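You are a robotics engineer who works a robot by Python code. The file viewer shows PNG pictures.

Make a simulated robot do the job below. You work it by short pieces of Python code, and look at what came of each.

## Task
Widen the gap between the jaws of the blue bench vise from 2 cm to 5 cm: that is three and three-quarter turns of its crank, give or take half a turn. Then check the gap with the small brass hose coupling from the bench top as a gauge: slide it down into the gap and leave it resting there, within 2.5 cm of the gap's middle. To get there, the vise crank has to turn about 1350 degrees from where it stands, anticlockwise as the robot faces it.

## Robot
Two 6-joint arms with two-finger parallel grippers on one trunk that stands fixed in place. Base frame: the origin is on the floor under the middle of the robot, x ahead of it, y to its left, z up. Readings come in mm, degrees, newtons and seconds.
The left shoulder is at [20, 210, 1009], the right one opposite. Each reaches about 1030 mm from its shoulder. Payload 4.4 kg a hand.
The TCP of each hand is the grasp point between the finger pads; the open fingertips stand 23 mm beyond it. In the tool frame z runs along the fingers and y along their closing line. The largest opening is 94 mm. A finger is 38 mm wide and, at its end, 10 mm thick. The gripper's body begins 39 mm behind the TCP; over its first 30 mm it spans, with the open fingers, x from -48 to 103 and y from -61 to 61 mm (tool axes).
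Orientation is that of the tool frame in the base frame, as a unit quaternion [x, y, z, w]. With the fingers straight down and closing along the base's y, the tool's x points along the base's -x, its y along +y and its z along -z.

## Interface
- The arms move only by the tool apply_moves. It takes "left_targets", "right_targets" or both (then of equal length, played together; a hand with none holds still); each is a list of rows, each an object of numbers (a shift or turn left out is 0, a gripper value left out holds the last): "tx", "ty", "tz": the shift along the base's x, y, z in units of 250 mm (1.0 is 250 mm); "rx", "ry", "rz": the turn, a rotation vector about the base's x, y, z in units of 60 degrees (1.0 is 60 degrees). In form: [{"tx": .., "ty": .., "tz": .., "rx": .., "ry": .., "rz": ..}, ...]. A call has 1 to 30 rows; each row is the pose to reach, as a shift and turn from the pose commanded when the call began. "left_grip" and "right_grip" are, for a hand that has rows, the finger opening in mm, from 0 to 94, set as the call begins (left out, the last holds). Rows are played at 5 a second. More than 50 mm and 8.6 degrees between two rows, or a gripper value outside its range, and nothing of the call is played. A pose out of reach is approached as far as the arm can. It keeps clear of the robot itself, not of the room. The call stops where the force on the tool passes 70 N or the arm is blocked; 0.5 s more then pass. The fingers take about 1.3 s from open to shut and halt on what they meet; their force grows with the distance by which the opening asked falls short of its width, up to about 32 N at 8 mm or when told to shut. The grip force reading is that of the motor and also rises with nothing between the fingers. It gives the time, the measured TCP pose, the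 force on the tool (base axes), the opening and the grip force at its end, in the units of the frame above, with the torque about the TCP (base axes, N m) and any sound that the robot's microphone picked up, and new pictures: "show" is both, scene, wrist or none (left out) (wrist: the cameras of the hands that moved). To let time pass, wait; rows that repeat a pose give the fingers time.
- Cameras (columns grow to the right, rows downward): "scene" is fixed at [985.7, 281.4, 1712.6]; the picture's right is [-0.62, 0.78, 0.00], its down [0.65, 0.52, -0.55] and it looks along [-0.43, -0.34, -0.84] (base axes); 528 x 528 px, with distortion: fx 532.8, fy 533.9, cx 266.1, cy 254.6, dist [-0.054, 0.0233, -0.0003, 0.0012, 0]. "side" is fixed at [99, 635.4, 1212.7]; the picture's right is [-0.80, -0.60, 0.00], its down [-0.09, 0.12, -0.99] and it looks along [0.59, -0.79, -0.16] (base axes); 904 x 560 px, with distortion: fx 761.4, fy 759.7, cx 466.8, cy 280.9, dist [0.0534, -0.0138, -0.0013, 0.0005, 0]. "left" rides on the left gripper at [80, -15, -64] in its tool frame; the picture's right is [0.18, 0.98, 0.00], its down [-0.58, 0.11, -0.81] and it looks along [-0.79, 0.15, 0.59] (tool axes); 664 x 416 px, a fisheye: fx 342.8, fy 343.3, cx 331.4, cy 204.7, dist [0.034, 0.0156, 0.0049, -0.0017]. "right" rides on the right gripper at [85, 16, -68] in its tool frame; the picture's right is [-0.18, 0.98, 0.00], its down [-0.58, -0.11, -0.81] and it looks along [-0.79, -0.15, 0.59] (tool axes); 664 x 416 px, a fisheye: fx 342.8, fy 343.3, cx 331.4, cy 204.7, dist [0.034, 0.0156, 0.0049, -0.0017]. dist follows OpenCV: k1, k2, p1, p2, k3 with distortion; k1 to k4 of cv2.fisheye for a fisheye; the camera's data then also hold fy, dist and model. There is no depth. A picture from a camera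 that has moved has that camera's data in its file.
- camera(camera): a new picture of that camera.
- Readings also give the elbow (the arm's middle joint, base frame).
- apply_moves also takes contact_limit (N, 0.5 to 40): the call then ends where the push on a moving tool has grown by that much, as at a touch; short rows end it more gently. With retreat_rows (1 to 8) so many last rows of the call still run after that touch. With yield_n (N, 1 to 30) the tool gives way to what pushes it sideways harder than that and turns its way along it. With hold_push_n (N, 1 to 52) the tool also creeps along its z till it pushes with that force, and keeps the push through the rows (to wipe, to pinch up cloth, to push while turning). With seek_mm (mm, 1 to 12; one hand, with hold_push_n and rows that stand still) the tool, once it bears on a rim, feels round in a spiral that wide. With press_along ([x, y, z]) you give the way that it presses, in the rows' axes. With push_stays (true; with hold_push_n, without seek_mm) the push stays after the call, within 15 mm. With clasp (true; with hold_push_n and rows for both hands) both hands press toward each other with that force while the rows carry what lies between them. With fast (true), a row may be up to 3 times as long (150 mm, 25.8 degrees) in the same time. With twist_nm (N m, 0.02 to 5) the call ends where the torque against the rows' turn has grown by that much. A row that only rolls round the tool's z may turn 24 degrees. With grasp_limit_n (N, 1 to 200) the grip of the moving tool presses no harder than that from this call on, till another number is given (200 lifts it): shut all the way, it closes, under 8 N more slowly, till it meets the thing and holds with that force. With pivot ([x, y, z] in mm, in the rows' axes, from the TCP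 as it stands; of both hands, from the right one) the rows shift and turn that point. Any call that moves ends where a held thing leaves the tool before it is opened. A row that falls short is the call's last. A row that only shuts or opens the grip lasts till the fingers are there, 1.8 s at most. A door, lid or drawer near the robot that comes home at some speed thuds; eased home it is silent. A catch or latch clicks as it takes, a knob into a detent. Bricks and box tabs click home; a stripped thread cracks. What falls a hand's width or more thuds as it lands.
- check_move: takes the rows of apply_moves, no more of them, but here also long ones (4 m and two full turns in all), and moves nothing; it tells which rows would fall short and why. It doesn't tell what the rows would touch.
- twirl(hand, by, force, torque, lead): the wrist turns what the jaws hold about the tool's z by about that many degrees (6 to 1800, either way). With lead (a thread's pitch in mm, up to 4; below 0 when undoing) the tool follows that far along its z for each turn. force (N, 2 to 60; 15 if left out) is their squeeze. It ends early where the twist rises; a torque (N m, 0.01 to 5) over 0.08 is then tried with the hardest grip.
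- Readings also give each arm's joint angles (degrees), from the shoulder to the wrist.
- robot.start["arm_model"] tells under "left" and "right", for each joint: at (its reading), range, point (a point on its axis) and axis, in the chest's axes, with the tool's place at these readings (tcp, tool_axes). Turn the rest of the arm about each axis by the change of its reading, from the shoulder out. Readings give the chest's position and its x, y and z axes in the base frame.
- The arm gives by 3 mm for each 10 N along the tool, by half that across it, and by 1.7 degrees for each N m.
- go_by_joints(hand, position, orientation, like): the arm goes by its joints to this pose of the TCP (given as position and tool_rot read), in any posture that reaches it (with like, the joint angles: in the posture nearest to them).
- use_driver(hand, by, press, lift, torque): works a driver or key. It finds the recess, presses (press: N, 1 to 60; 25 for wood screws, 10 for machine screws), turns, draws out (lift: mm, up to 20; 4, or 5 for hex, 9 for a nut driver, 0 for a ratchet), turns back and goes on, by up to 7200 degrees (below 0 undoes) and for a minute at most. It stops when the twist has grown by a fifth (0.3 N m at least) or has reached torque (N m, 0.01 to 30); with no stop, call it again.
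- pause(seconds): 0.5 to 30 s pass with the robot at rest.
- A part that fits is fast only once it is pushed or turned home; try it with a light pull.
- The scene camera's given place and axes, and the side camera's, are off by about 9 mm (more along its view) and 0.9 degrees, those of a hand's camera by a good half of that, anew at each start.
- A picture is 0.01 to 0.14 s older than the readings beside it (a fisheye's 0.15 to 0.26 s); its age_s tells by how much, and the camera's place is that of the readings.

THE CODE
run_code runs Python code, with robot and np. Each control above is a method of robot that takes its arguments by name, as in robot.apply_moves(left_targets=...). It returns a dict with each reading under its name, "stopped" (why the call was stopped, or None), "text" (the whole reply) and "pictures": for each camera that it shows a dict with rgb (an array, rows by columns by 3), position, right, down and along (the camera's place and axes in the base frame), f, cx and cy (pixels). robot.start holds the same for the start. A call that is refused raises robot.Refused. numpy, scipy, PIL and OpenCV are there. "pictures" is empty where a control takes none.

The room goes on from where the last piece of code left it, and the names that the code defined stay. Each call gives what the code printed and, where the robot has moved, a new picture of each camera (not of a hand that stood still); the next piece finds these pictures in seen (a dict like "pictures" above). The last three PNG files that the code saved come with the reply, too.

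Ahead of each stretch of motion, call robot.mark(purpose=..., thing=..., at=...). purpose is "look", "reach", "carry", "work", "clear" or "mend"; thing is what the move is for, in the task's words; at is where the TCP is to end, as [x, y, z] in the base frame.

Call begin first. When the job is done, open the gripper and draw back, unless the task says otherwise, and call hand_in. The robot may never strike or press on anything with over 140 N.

Request:
begin()

```text
The code runs in /workdir/runs/start0.
t: 0.0
left_position: [590.5, 221.5, 1216.1]
left_tool_rot: [0.0, 1.0, 0.0, 0.0]
left_ft_force: [-0.1, 0.4, -0.2]
left_wrist_torque: [0.02, -0.01, -0.03]
left_grip_width: 94.1
left_grip_force: 0.0
left_joint angles: [-18.5, 21.2, 0.0, 87.2, -19.4, 78.9, 23.5]
left_elbow: [215.8, 289.8, 1429.5]
right_position: [539.8, -291.3, 1185.5]
right_tool_rot: [0.0, 1.0, 0.0, 0.001]
right_ft_force: [0.6, -0.2, -0.6]
right_wrist_torque: [0.01, -0.01, -0.02]
right_grip_width: 93.8
right_grip_force: 0.0
right_joint angles: [-12.1, 13.7, 0.0, 99.3, -20.6, 72.5, 19.3]
right_elbow: [167.5, -331.5, 1436.0]
chest position: [0.0, 0.3, 1008.4]
chest axes: [[1.0, 0.0, 0.0], [0.0, 1.0, 0.0], [0.0, 0.0, 1.0]]
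at 0 s; pictures: scene, right, left, side
```

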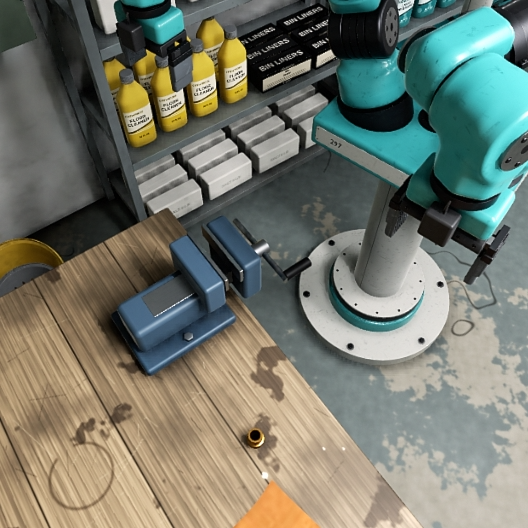

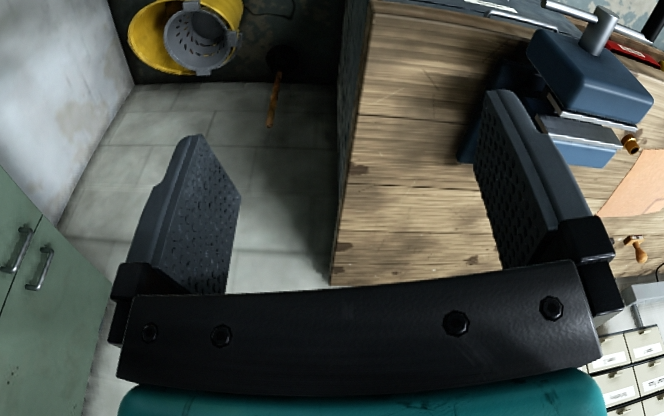

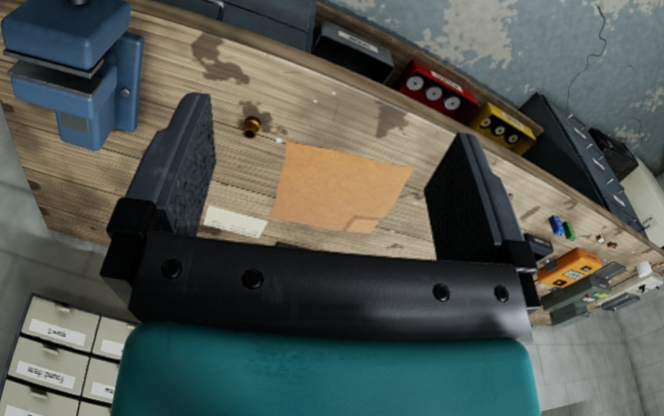

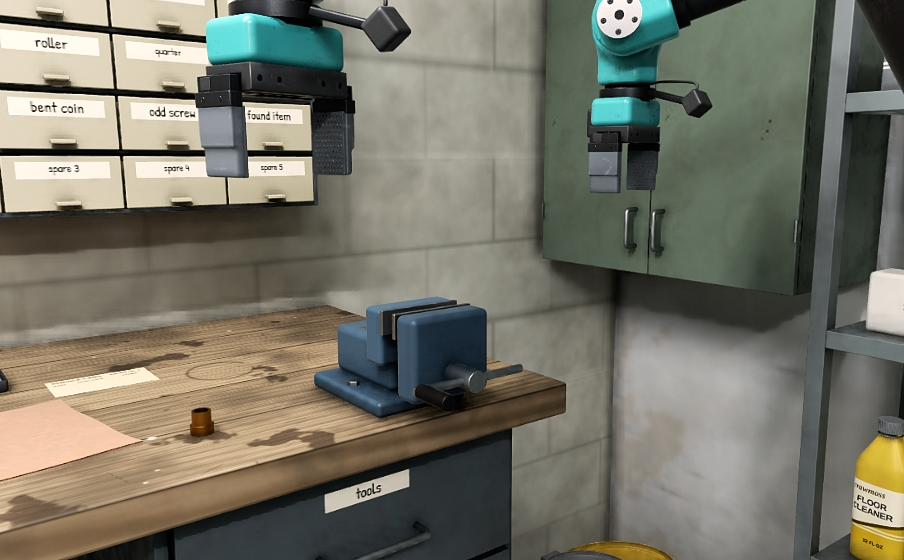

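```python
import cv2, json
from PIL import Image
S=robot.start
print(S.keys())
for k,p in S['pictures'].items():
    print(k,{a:b for a,b in p.items() if a!='rgb'})
print(json.dumps(S['arm_model'],default=str))
def crop(p,box,sc,name):
    im=Image.fromarray(p['rgb'] if isinstance(p,dict) else p).crop(box)
    im=im.resize((im.width*sc,im.height*sc),Image.BICUBIC); im.save(name)
P=S['pictures']
crop(P['scene'],(100,190,330,390),5,'a.png')
crop(P['side'],(300,280,540,430),5,'b.png')
crop(P['right'],(440,0,664,190),5,'c.png')
```

```text
dict_keys(['stopped', 'text', 't', 'left_position', 'left_tool_rot', 'left_ft_force', 'left_wrist_torque', 'left_grip_width', 'left_grip_force', 'left_joint angles', 'left_elbow', 'right_position', 'right_tool_rot', 'right_ft_force', 'right_wrist_torque', 'right_grip_width', 'right_grip_force', 'right_joint angles', 'right_elbow', 'chest position', 'chest axes', 'pictures', 'arm_model'])
scene {'position': array([ 985.7,  281.4, 1712.6]), 'right': array([-0.6219,  0.7831,  0.    ]), 'down': array([ 0.6546,  0.5198, -0.549 ]), 'along': array([-0.4299, -0.3414, -0.8358]), 'f': 532.8, 'cx': 266.1, 'cy': 254.6, 'fy': 533.9, 'dist': array([-0.054 ,  0.0233, -0.0003,  0.0012,  0.    ]), 'model': 'radial', 'age_s': 0.118}
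right {'position': array([ 454. , -275.9, 1253.7]), 'right': array([1.838e-01, 9.830e-01, 1.000e-04]), 'down': array([ 0.5808, -0.1087,  0.8067]), 'along': array([ 0.793 , -0.1482, -0.5909]), 'f': 342.8, 'cx': 331.4, 'cy': 204.7, 'fy': 343.3, 'dist': array([ 0.034 ,  0.0156,  0.0049, -0.0017]), 'model': 'fisheye', 'age_s': 0.188}
left {'position': array([ 510.9,  206.7, 1280.6]), 'right': array([-1.859e-01,  9.826e-01, -5.000e-04]), 'down': array([0.5799, 0.1102, 0.8073]), 'along': array([ 0.7932,  0.1498, -0.5902]), 'f': 342.8, 'cx': 331.4, 'cy': 204.7, 'fy': 343.3, 'dist': array([ 0.034 ,  0.0156,  0.0049, -0.0017]), 'model': 'fisheye', 'age_s': 0.171}
side {'position': array([  99. ,  635.4, 1212.7]), 'right': array([-0.8031, -0.5959,  0.    ]), 'down': array([-0.0925,  0.1246, -0.9879]), 'along': array([ 0.5887, -0.7933, -0.1552]), 'f': 761.4, 'cx': 466.8, 'cy': 280.9, 'fy': 759.7, 'dist': array([ 0.0534, -0.0138, -0.0013,  0.0005,  0.    ]), 'model': 'radial', 'age_s': 0.131}
{"left": {"at": [-18.53, 21.22, 0.0, 87.17, -19.35, 78.87, 23.5], "range": [[-129.0, 129.0], [-84.0, 118.0], [0.0, 0.0], [2.0, 147.0], [-164.0, 164.0], [-115.0, 115.0], [-172.0, 172.0]], "point": [[20.0, 148.4, -167.7], [20.0, 209.6, 0.0], [68.1, 239.3, 128.4], [216.7, 292.1, 418.1], [335.6, 255.1, 433.2], [590.4, 221.3, 384.7], [590.4, 221.3, 314.7]], "axis": [[0.0, 0.3429, 0.9394], [0.3178, 0.8907, -0.3251], [0.0, 0.0, 0.0], [0.3178, 0.8907, -0.3251], [-0.8998, 0.3915, 0.1929], [0.399, 0.917, 0.0], [-0.0002, 0.0, 1.0]], "slides": [false, false, false, false, false, false, false], "tcp": [590.5, 221.3, 207.7], "tool_axes": [[-1.0, 0.0003, -0.0002], [0.0003, 1.0, 0.0], [0.0002, 0.0, -1.0]]}, "right": {"at": [-12.11, 13.74, 0.0, 99.29, -20.58, 72.46, 19.32], "range": [[-129.0, 129.0], [-84.0, 118.0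], [0.0, 0.0], [2.0, 147.0], [-164.0, 164.0], [-115.0, 115.0], [-172.0, 172.0]], "point": [[20.0, -148.4, -167.7], [20.0, -209.6, 0.0], [52.6, -249.8, 130.4], [167.6, -332.3, 428.4], [289.9, -304.7, 429.3], [539.9, -291.8, 353.4], [539.9, -291.8, 283.4]], "axis": [[0.0, 0.3429, -0.9394], [-0.2098, 0.9185, 0.3353], [0.0, 0.0, 0.0], [-0.2098, 0.9185, 0.3353], [0.8998, 0.3156, -0.3014], [-0.3309, 0.9437, 0.0], [0.0, 0.0, -1.0]], "slides": [false, false, false, false, false, false, false], "tcp": [539.9, -291.8, 176.4], "tool_axes": [[-1.0, 0.0, 0.0], [0.0, 1.0, 0.0], [0.0, 0.0, -1.0]]}}
at 0 s; pictures: a.png, b.png, c.png
```

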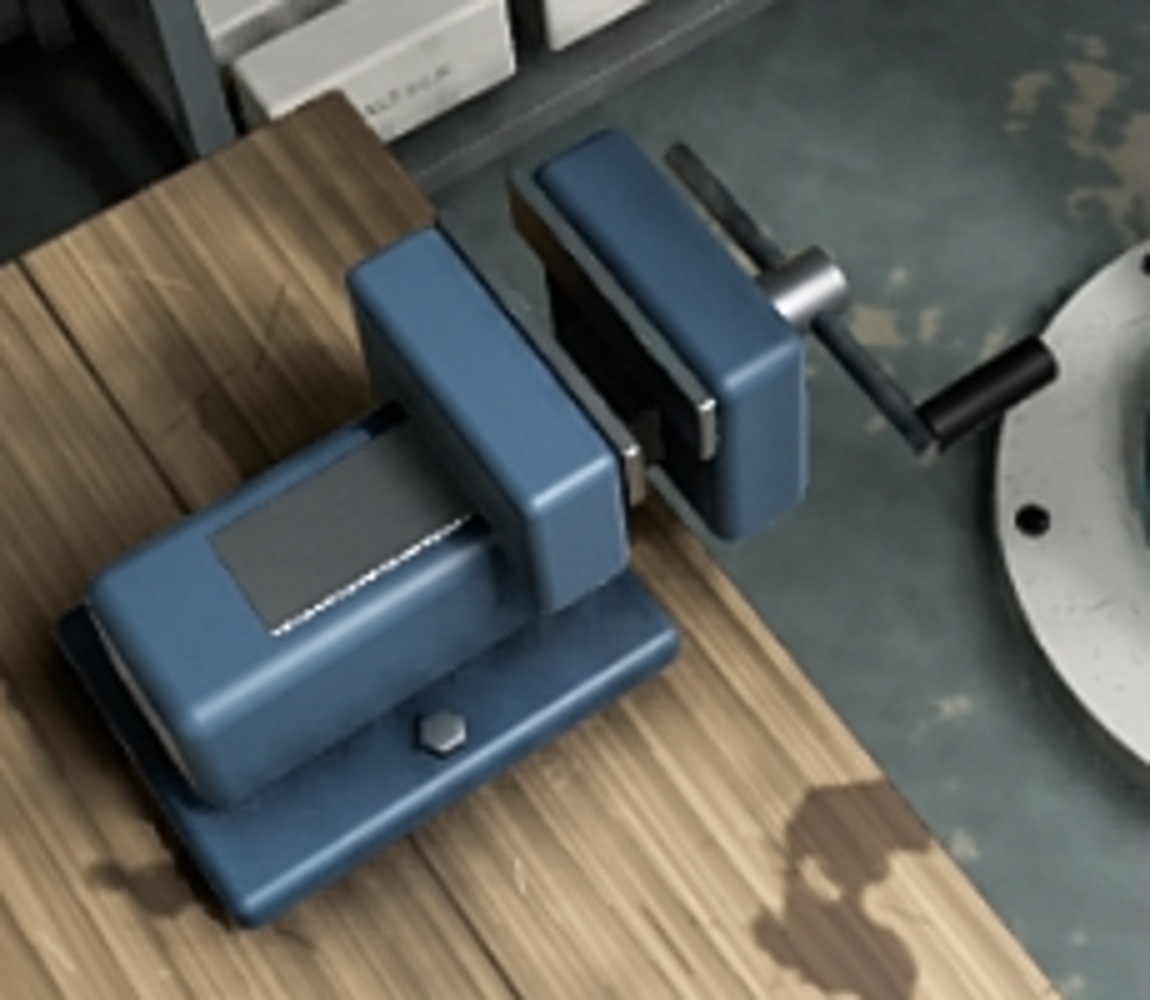

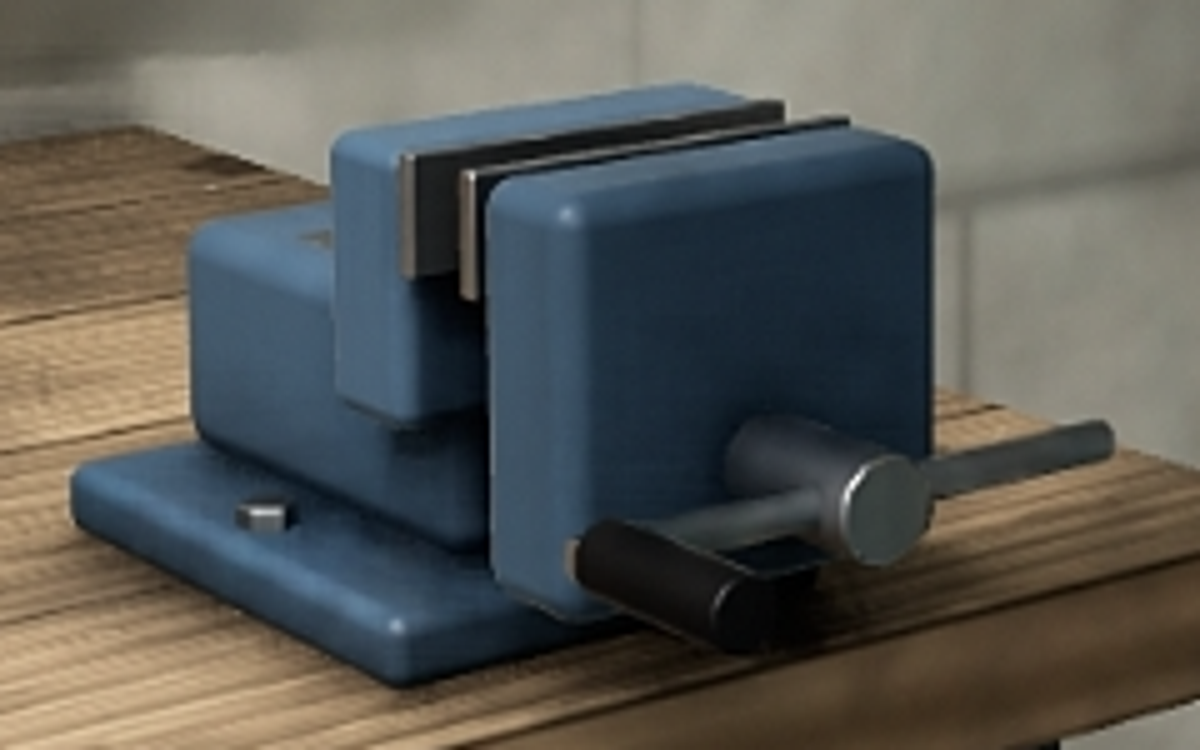

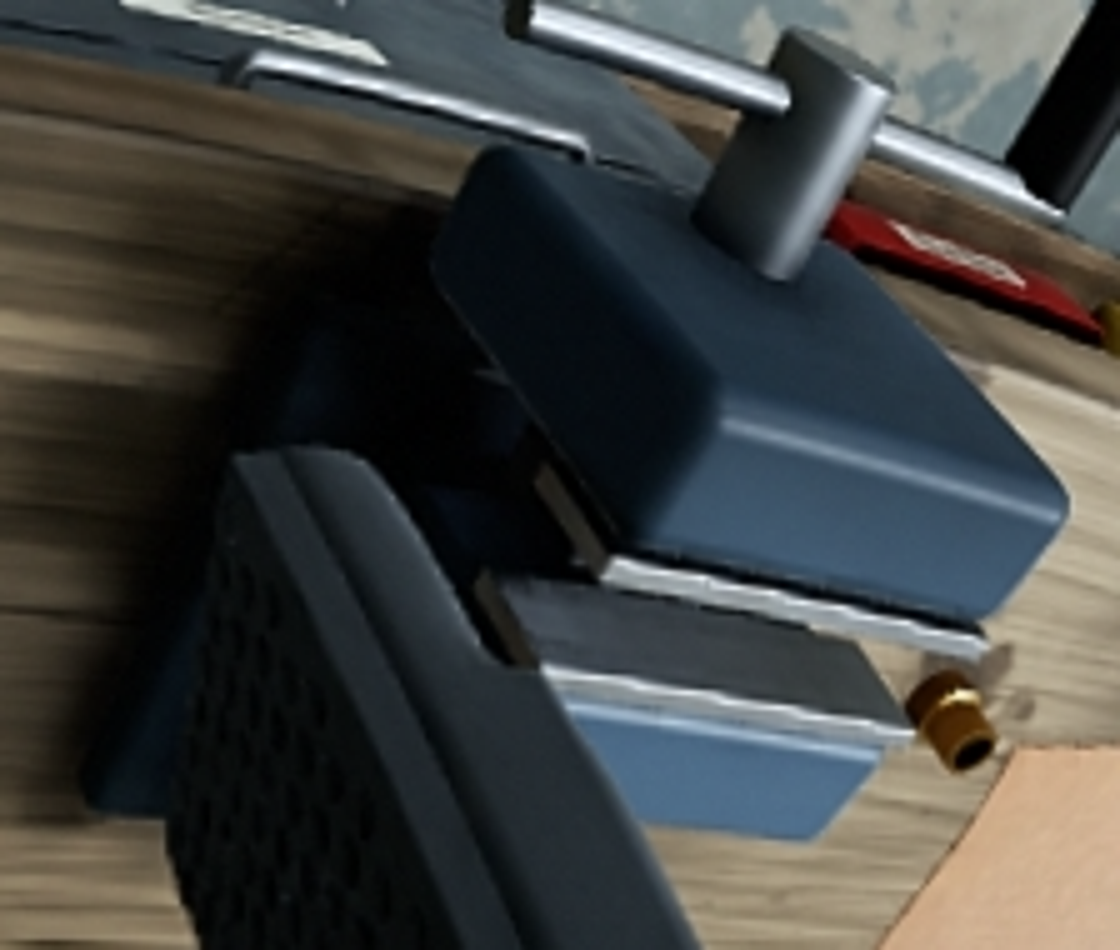

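```python
from scipy.spatial.transform import Rotation as Rot
from scipy.optimize import least_squares
def Kof(p): return np.array([[p['f'],0,p['cx']],[0,p['fy'],p['cy']],[0,0,1.]])
def Rof(p):
    R=np.array([p['right'],p['down'],p['along']],float)
    u,s,vt=np.linalg.svd(R); return u@vt
def ray(p,uv):
    a=np.array(uv,float).reshape(1,1,2)
    if p['model']=='fisheye': n=cv2.fisheye.undistortPoints(a,Kof(p),np.array(p['dist'],float))
    else: n=cv2.undistortPoints(a,Kof(p),np.array(p['dist'],float))
    d=Rof(p).T@np.array([n[0,0,0],n[0,0,1],1]); return np.array(p['position'],float),d/np.linalg.norm(d)
def proj(p,X):
    X=np.atleast_2d(np.array(X,float)); c=(X-p['position'])@Rof(p).T
    if p['model']=='fisheye':
        r=np.hypot(c[:,0],c[:,1]); th=np.arctan2(r,c[:,2]); k=p['dist']
        td=th*(1+k[0]*th**2+k[1]*th**4+k[2]*th**6+k[3]*th**8)
        return np.c_[p['f']*td*c[:,0]/r+p['cx'],p['fy']*td*c[:,1]/r+p['cy']]
    return cv2.projectPoints(c,np.zeros(3),np.zeros(3),Kof(p),np.array(p['dist'],float))[0][:,0]
def tri(obs):
    A=np.zeros((3,3));b=np.zeros(3);rs=[ray(p,uv) for p,uv in obs]
    for o,d in rs:
        M=np.eye(3)-np.outer(d,d);A+=M;b+=M@o
    X=np.linalg.solve(A,b)
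    return X.round(1),[round(float(np.linalg.norm(np.cross(X-o,d))),1) for o,d in rs]
def onz(p,uv,z):
    o,d=ray(p,uv); return o+d*(z-o[2])/d[2]
def uncrop(x0,y0,sc): return lambda u,v:(x0+(u+.5)/sc-.5,y0+(v+.5)/sc-.5)
a=uncrop(100,190,5);b=uncrop(300,280,5);c=uncrop(440,0,5)
sc,sd,ri,le=P['scene'],P['side'],P['right'],P['left']
print('knob end',tri([(sc,a(1042,360)),(sd,b(745,615))]))
print('hub end',tri([(sc,a(833,273)),(sd,b(885,510)),(ri,c(838,62))]))
print('bar free end',tri([(sc,a(675,150)),(sd,b(1105,440)),(ri,c(518,15))]))
print('bar knob end',tri([(sc,a(930,447)),(sd,b(572,558)),(ri,c(1060,210))]))
print('mov plate +y top',tri([(sc,a(708,403)),(sd,b(468,172)),(ri,c(985,645))]))
print('fix plate +y top',tri([(sc,a(632,450)),(sd,b(407,155)),(ri,c(912,738))]))
print('mov plate -y top',tri([(sc,a(517,173)),(sd,b(843,118)),(ri,c(607,570))]))
print('fix plate -y top',tri([(sd,b(778,100)),(ri,c(545,672))]))
crop(sc,(230,410,285,465),14,'a.png')
crop(sd,(175,395,230,450),14,'b.png')
crop(le,(0,0,290,170),4,'c.png')
```

```text
knob end (array([567.3,  38. , 964.9]), [1.5, 1.5])
hub end (array([583.3, -34.8, 967.9]), [2.8, 0.6, 2.6])
bar free end (array([ 575.4, -110.5,  968.4]), [4.3, 2.4, 3.5])
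bar knob end (array([615.4,  34.8, 968.8]), [5.8, 0.3, 5.8])
mov plate +y top (array([ 678.6,   -3.9, 1037.3]), [4.9, 1.8, 5.3])
fix plate +y top (array([ 704.9,  -10.9, 1037.4]), [5.2, 1.6, 5.4])
mov plate -y top (array([ 650.8, -107.8, 1037.4]), [4.3, 2.7, 3.6])
fix plate -y top (array([ 671.2, -112.4, 1040. ]), [1.1, 1.1])
at 0 s; pictures: a.png, b.png, c.png
```

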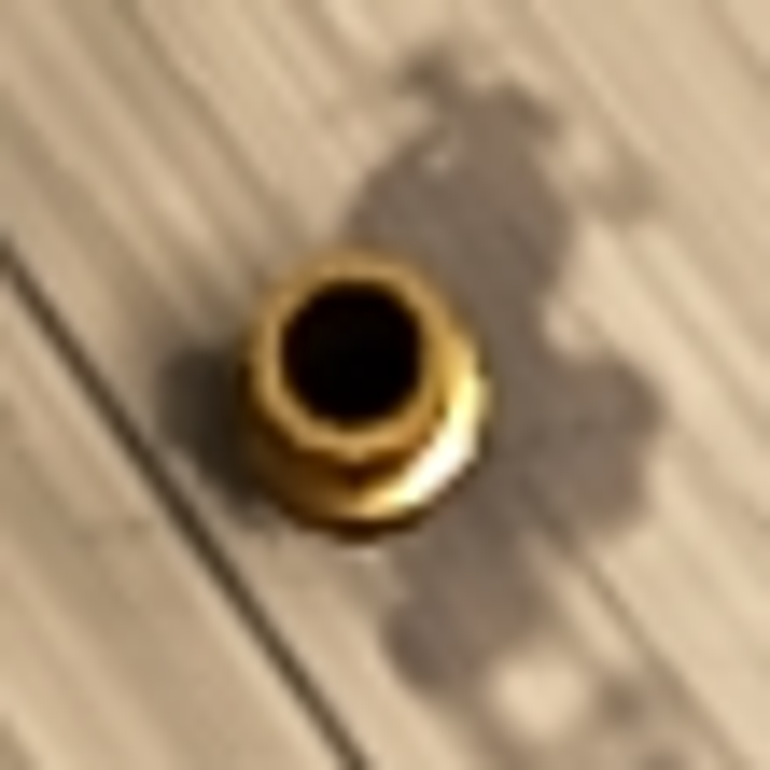

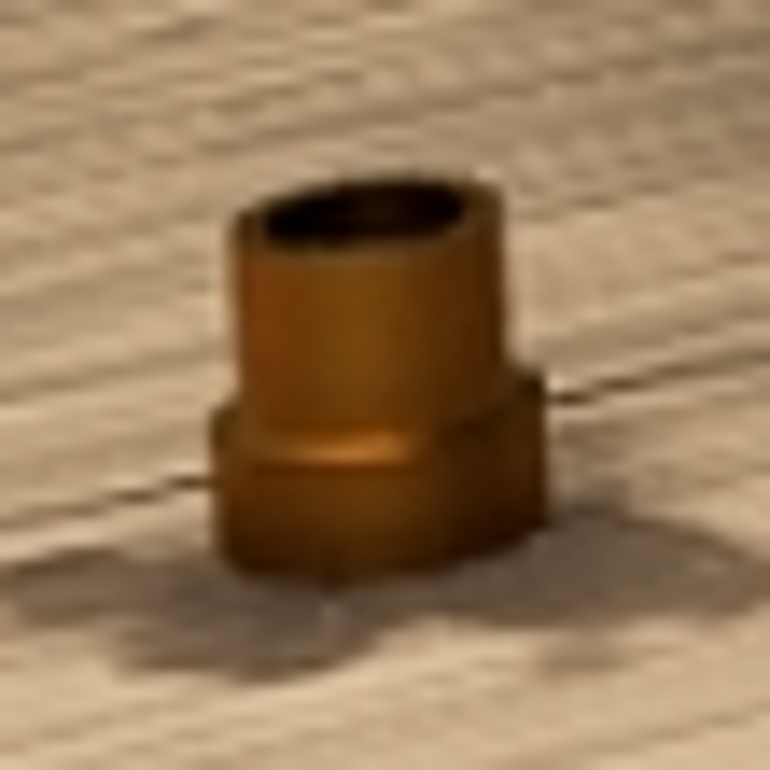

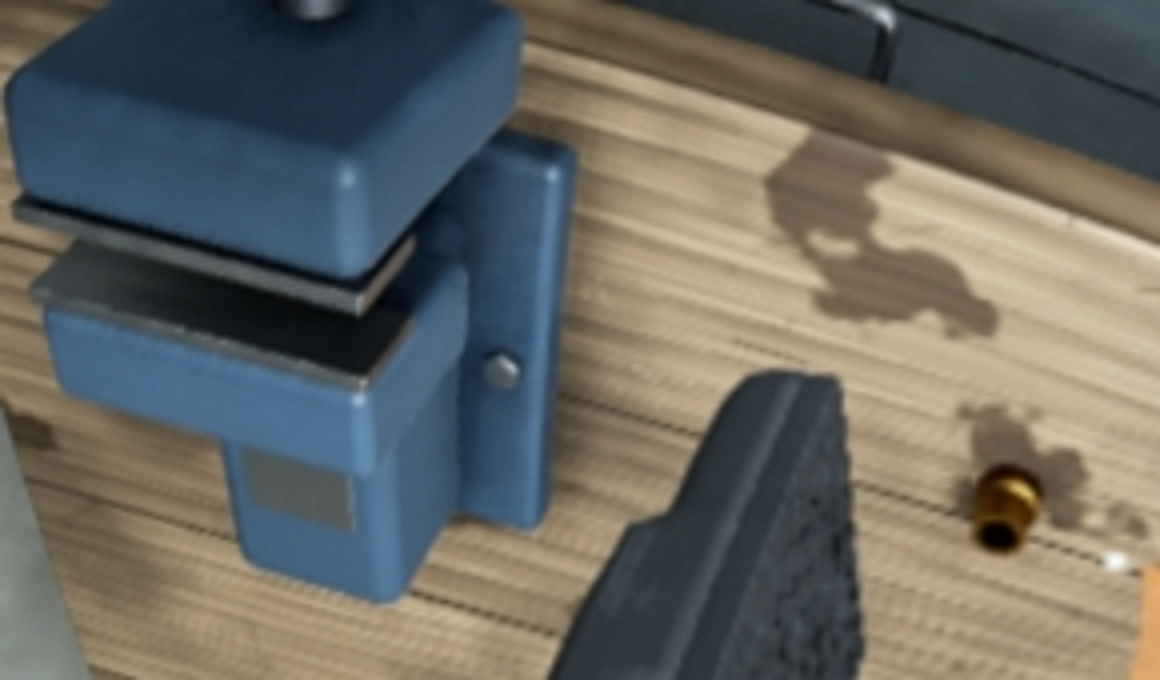

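```python
def tool_pts(pos,q,pts): return np.array(pos)+Rot.from_quat(q).apply(np.array(pts,float))
def cropm(p,box,s,name,pts=None,lines=None):
    im=np.array(Image.fromarray(p['rgb']).crop(box).resize(((box[2]-box[0])*s,(box[3]-box[1])*s),Image.BICUBIC))
    f=lambda X:((proj(p,X)-np.array(box[:2])+.5)*s-.5)
    if pts is not None:
        for u in f(pts): cv2.circle(im,(int(round(u[0])),int(round(u[1]))),3,(255,0,0),-1)
    if lines is not None:
        for L in lines: cv2.polylines(im,[np.round(f(L)).astype(np.int32)],False,(0,255,0),1,cv2.LINE_AA)
    Image.fromarray(im).save(name)
tips=[[x,y,23] for x in(-19,19) for y in(-57,-47,47,57)]
Lt=tool_pts(S['left_position'],S['left_tool_rot'],tips);Rt=tool_pts(S['right_position'],S['right_tool_rot'],tips)
cropm(sd,(180,50,380,200),6,'a.png',Lt)
cropm(sd,(570,110,690,210),9,'b.png',Rt)
cropm(sc,(370,170,528,300),7,'c.png',Lt)
```

```text
at 0 s; pictures: a.png, b.png, c.png
```

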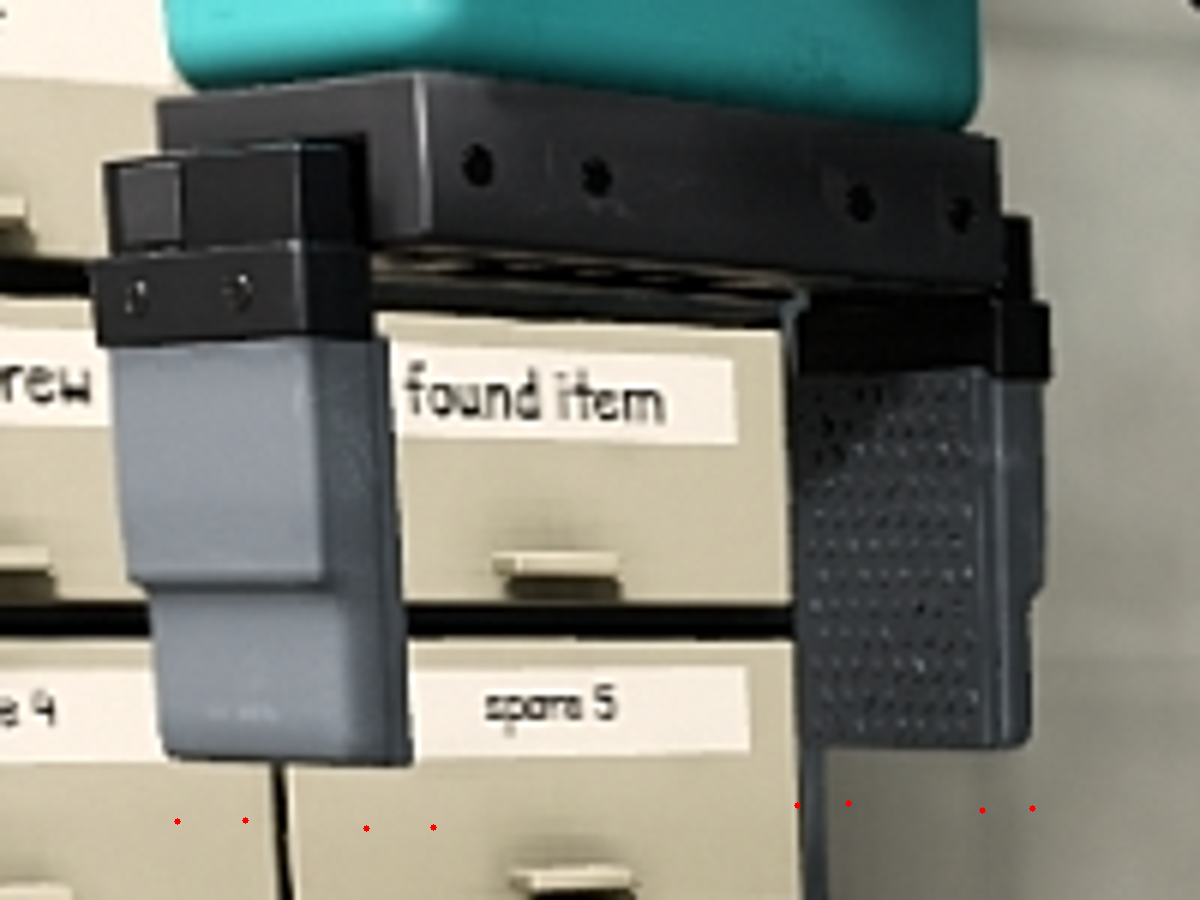

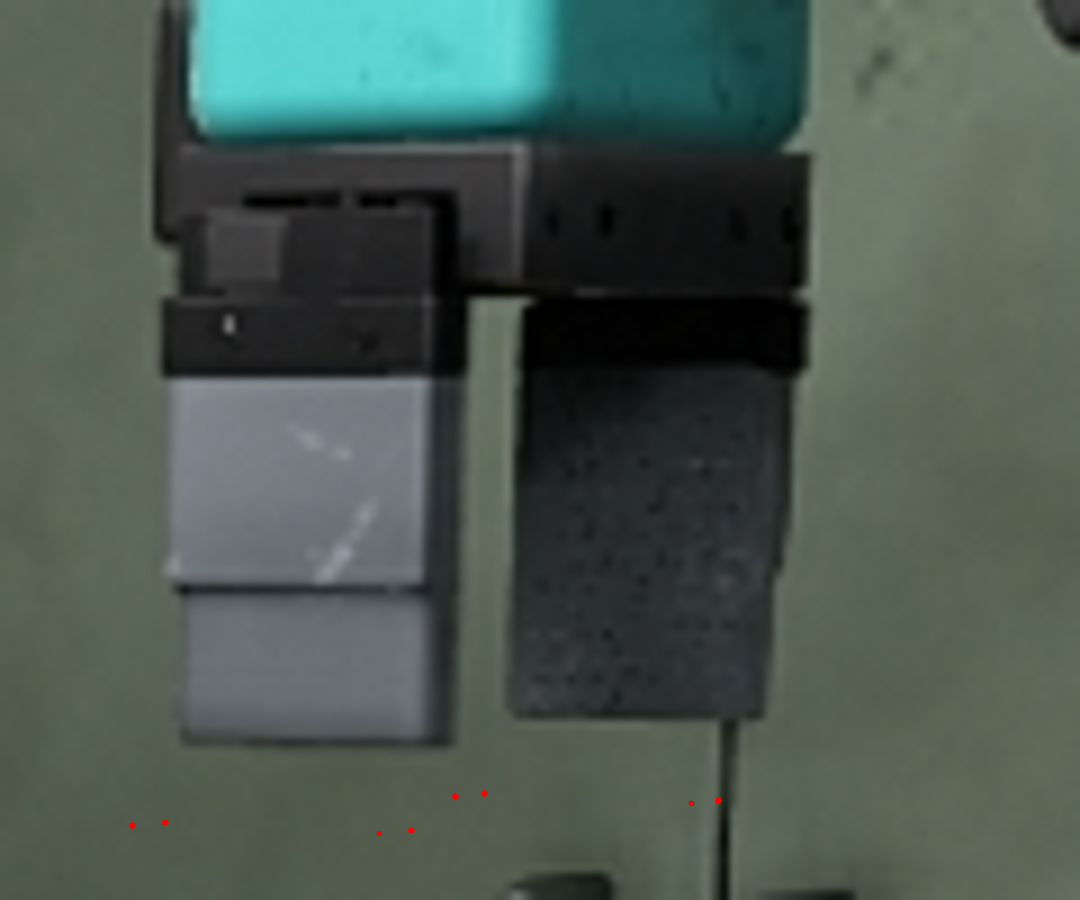

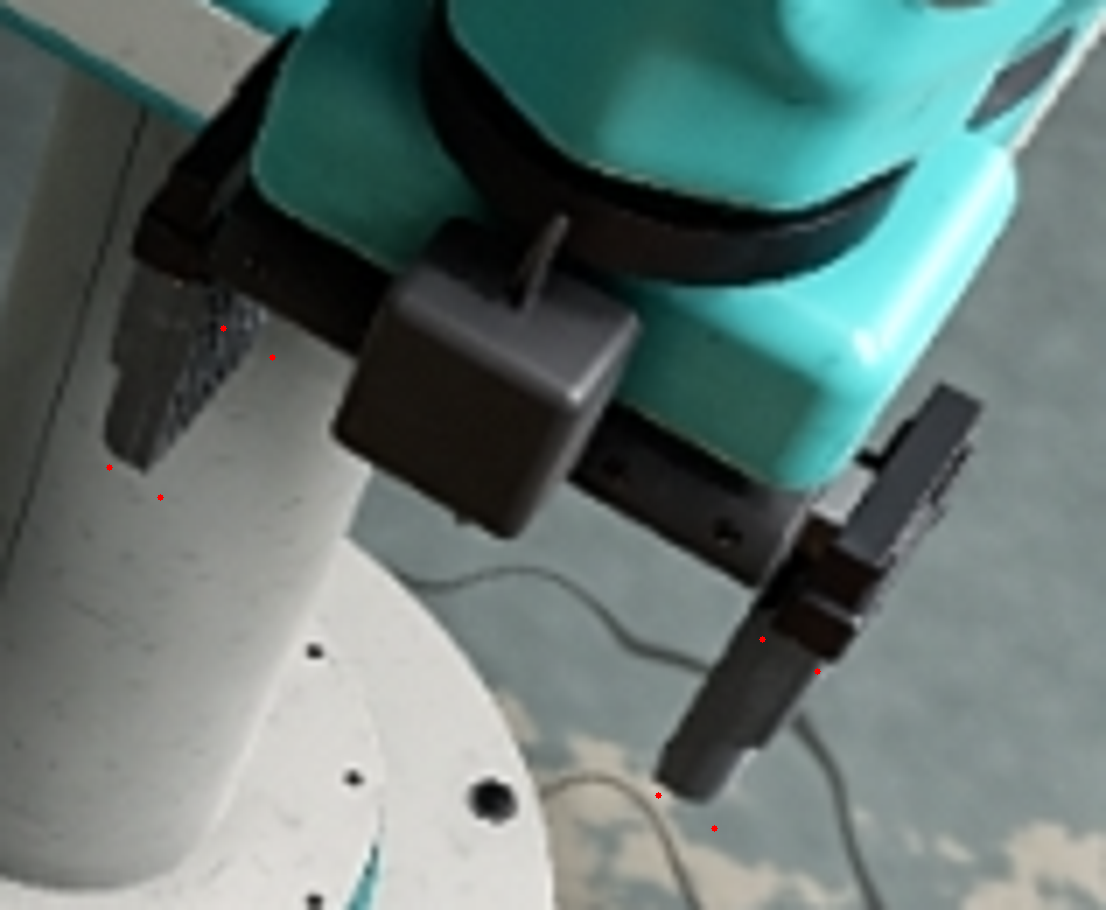

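```python
cropm(sc,(90,0,220,110),9,'a.png',np.r_[Rt,[ri['position']]])
cropm(ri,(100,60,664,416),2,'b.png',Rt)
cropm(le,(80,60,600,416),2,'c.png',Lt)
print(proj(sc,le['position']),proj(sd,le['position']),proj(sc,ri['position']),proj(sd,ri['position']))
```

```text
[[477.94406993 153.81175531]] [[366.04186954  69.02279451]] [[196.873502     0.95979111]] [[680.52396756 126.31300132]]
at 0 s; pictures: a.png, b.png, c.png
```

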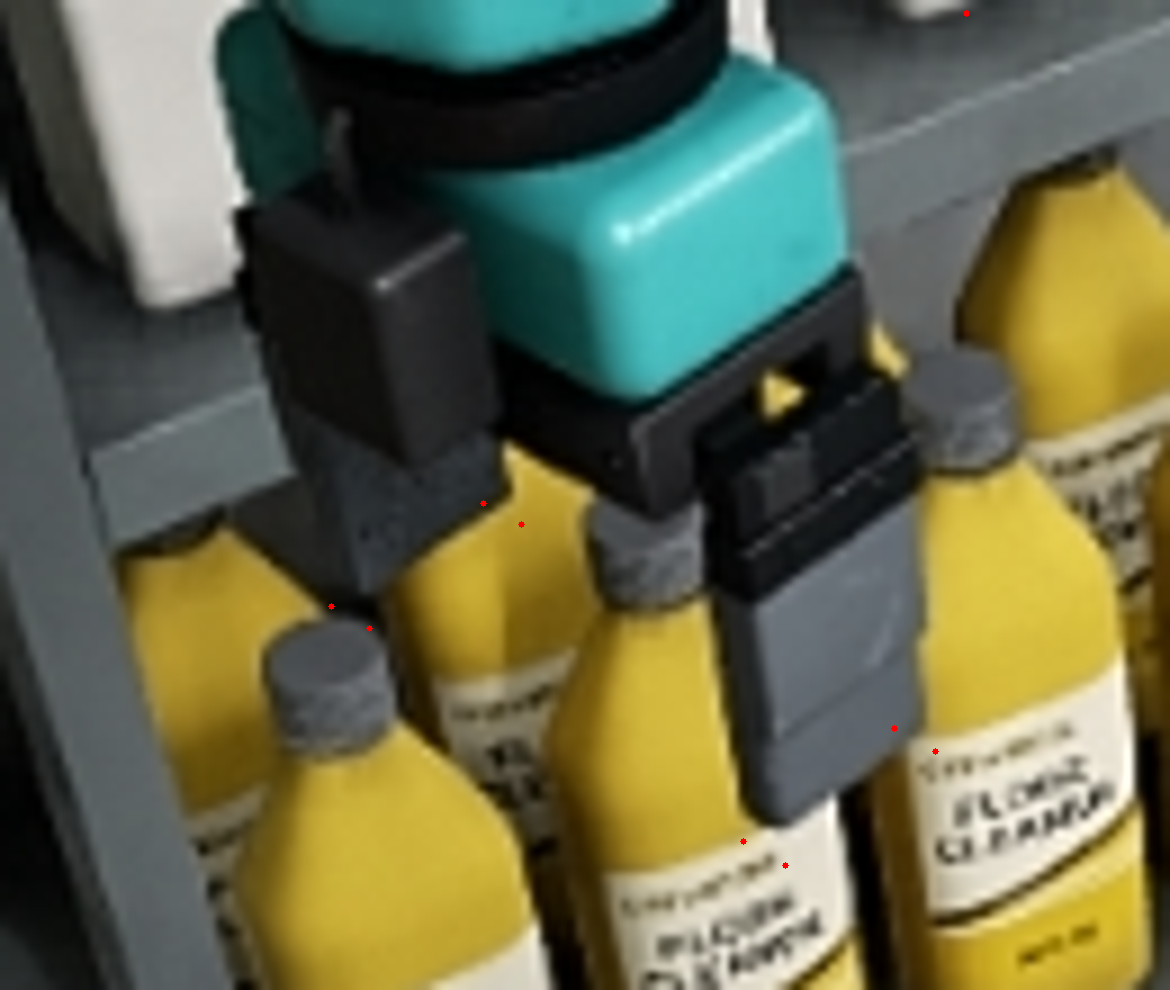

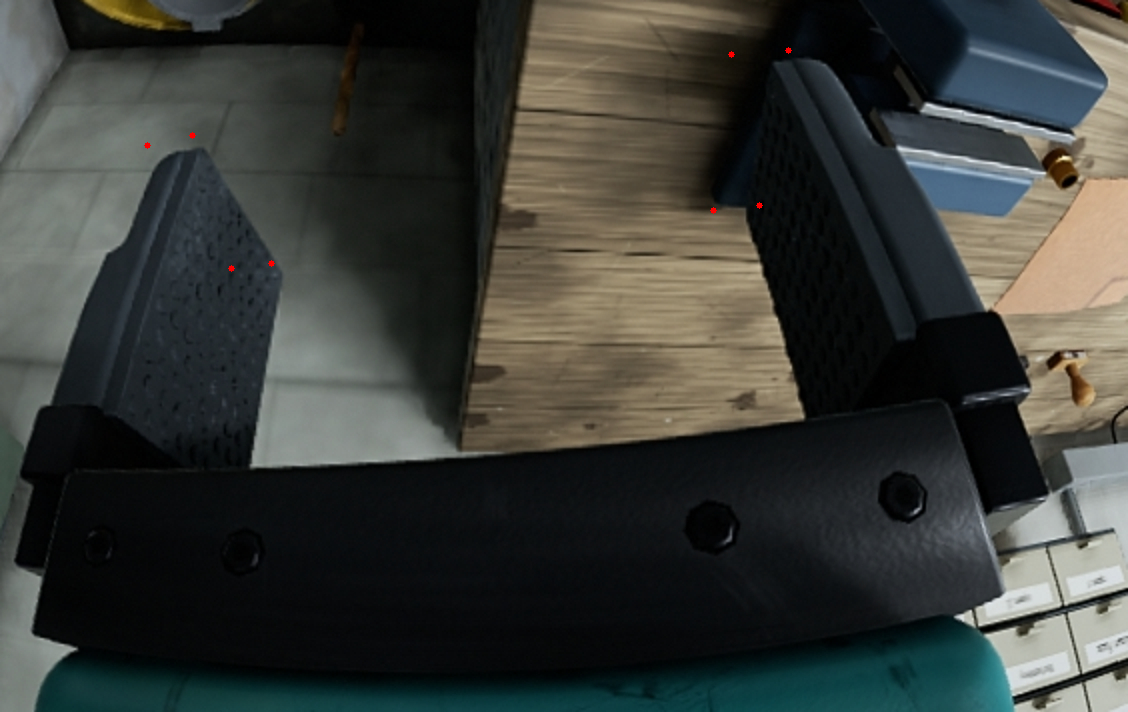

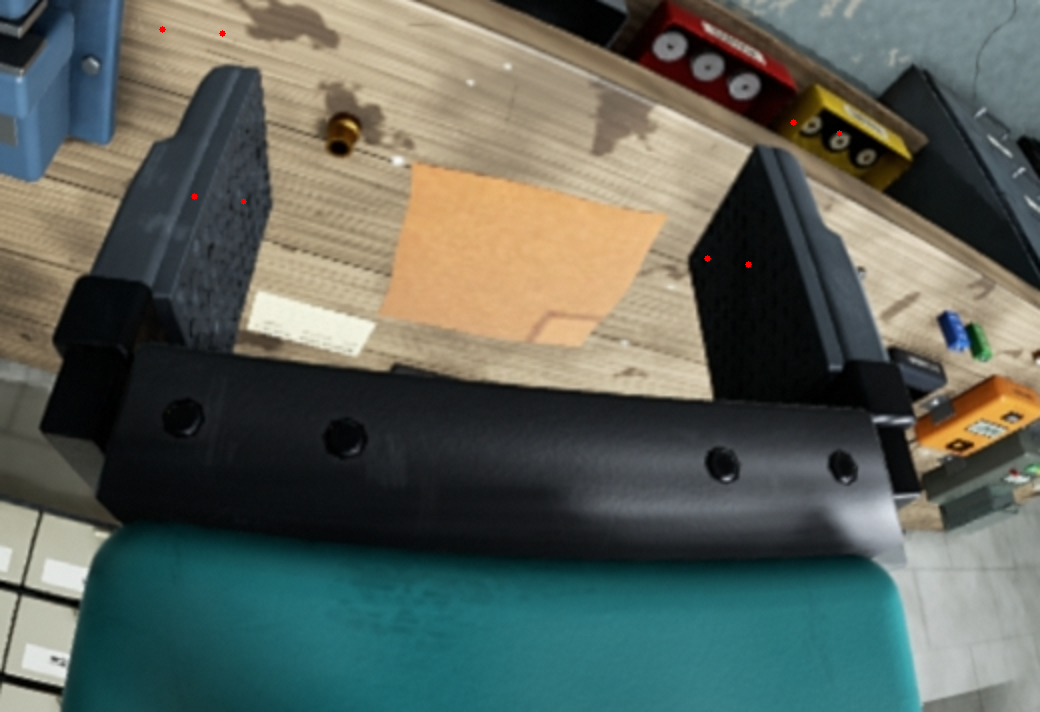

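```python
crop(sc,(220,330,400,528),6,'a.png')
crop(sd,(100,360,380,500),5,'b.png')
crop(le,(170,20,430,180),5,'c.png')
```

```text
at 0 s; pictures: a.png, b.png, c.png
```

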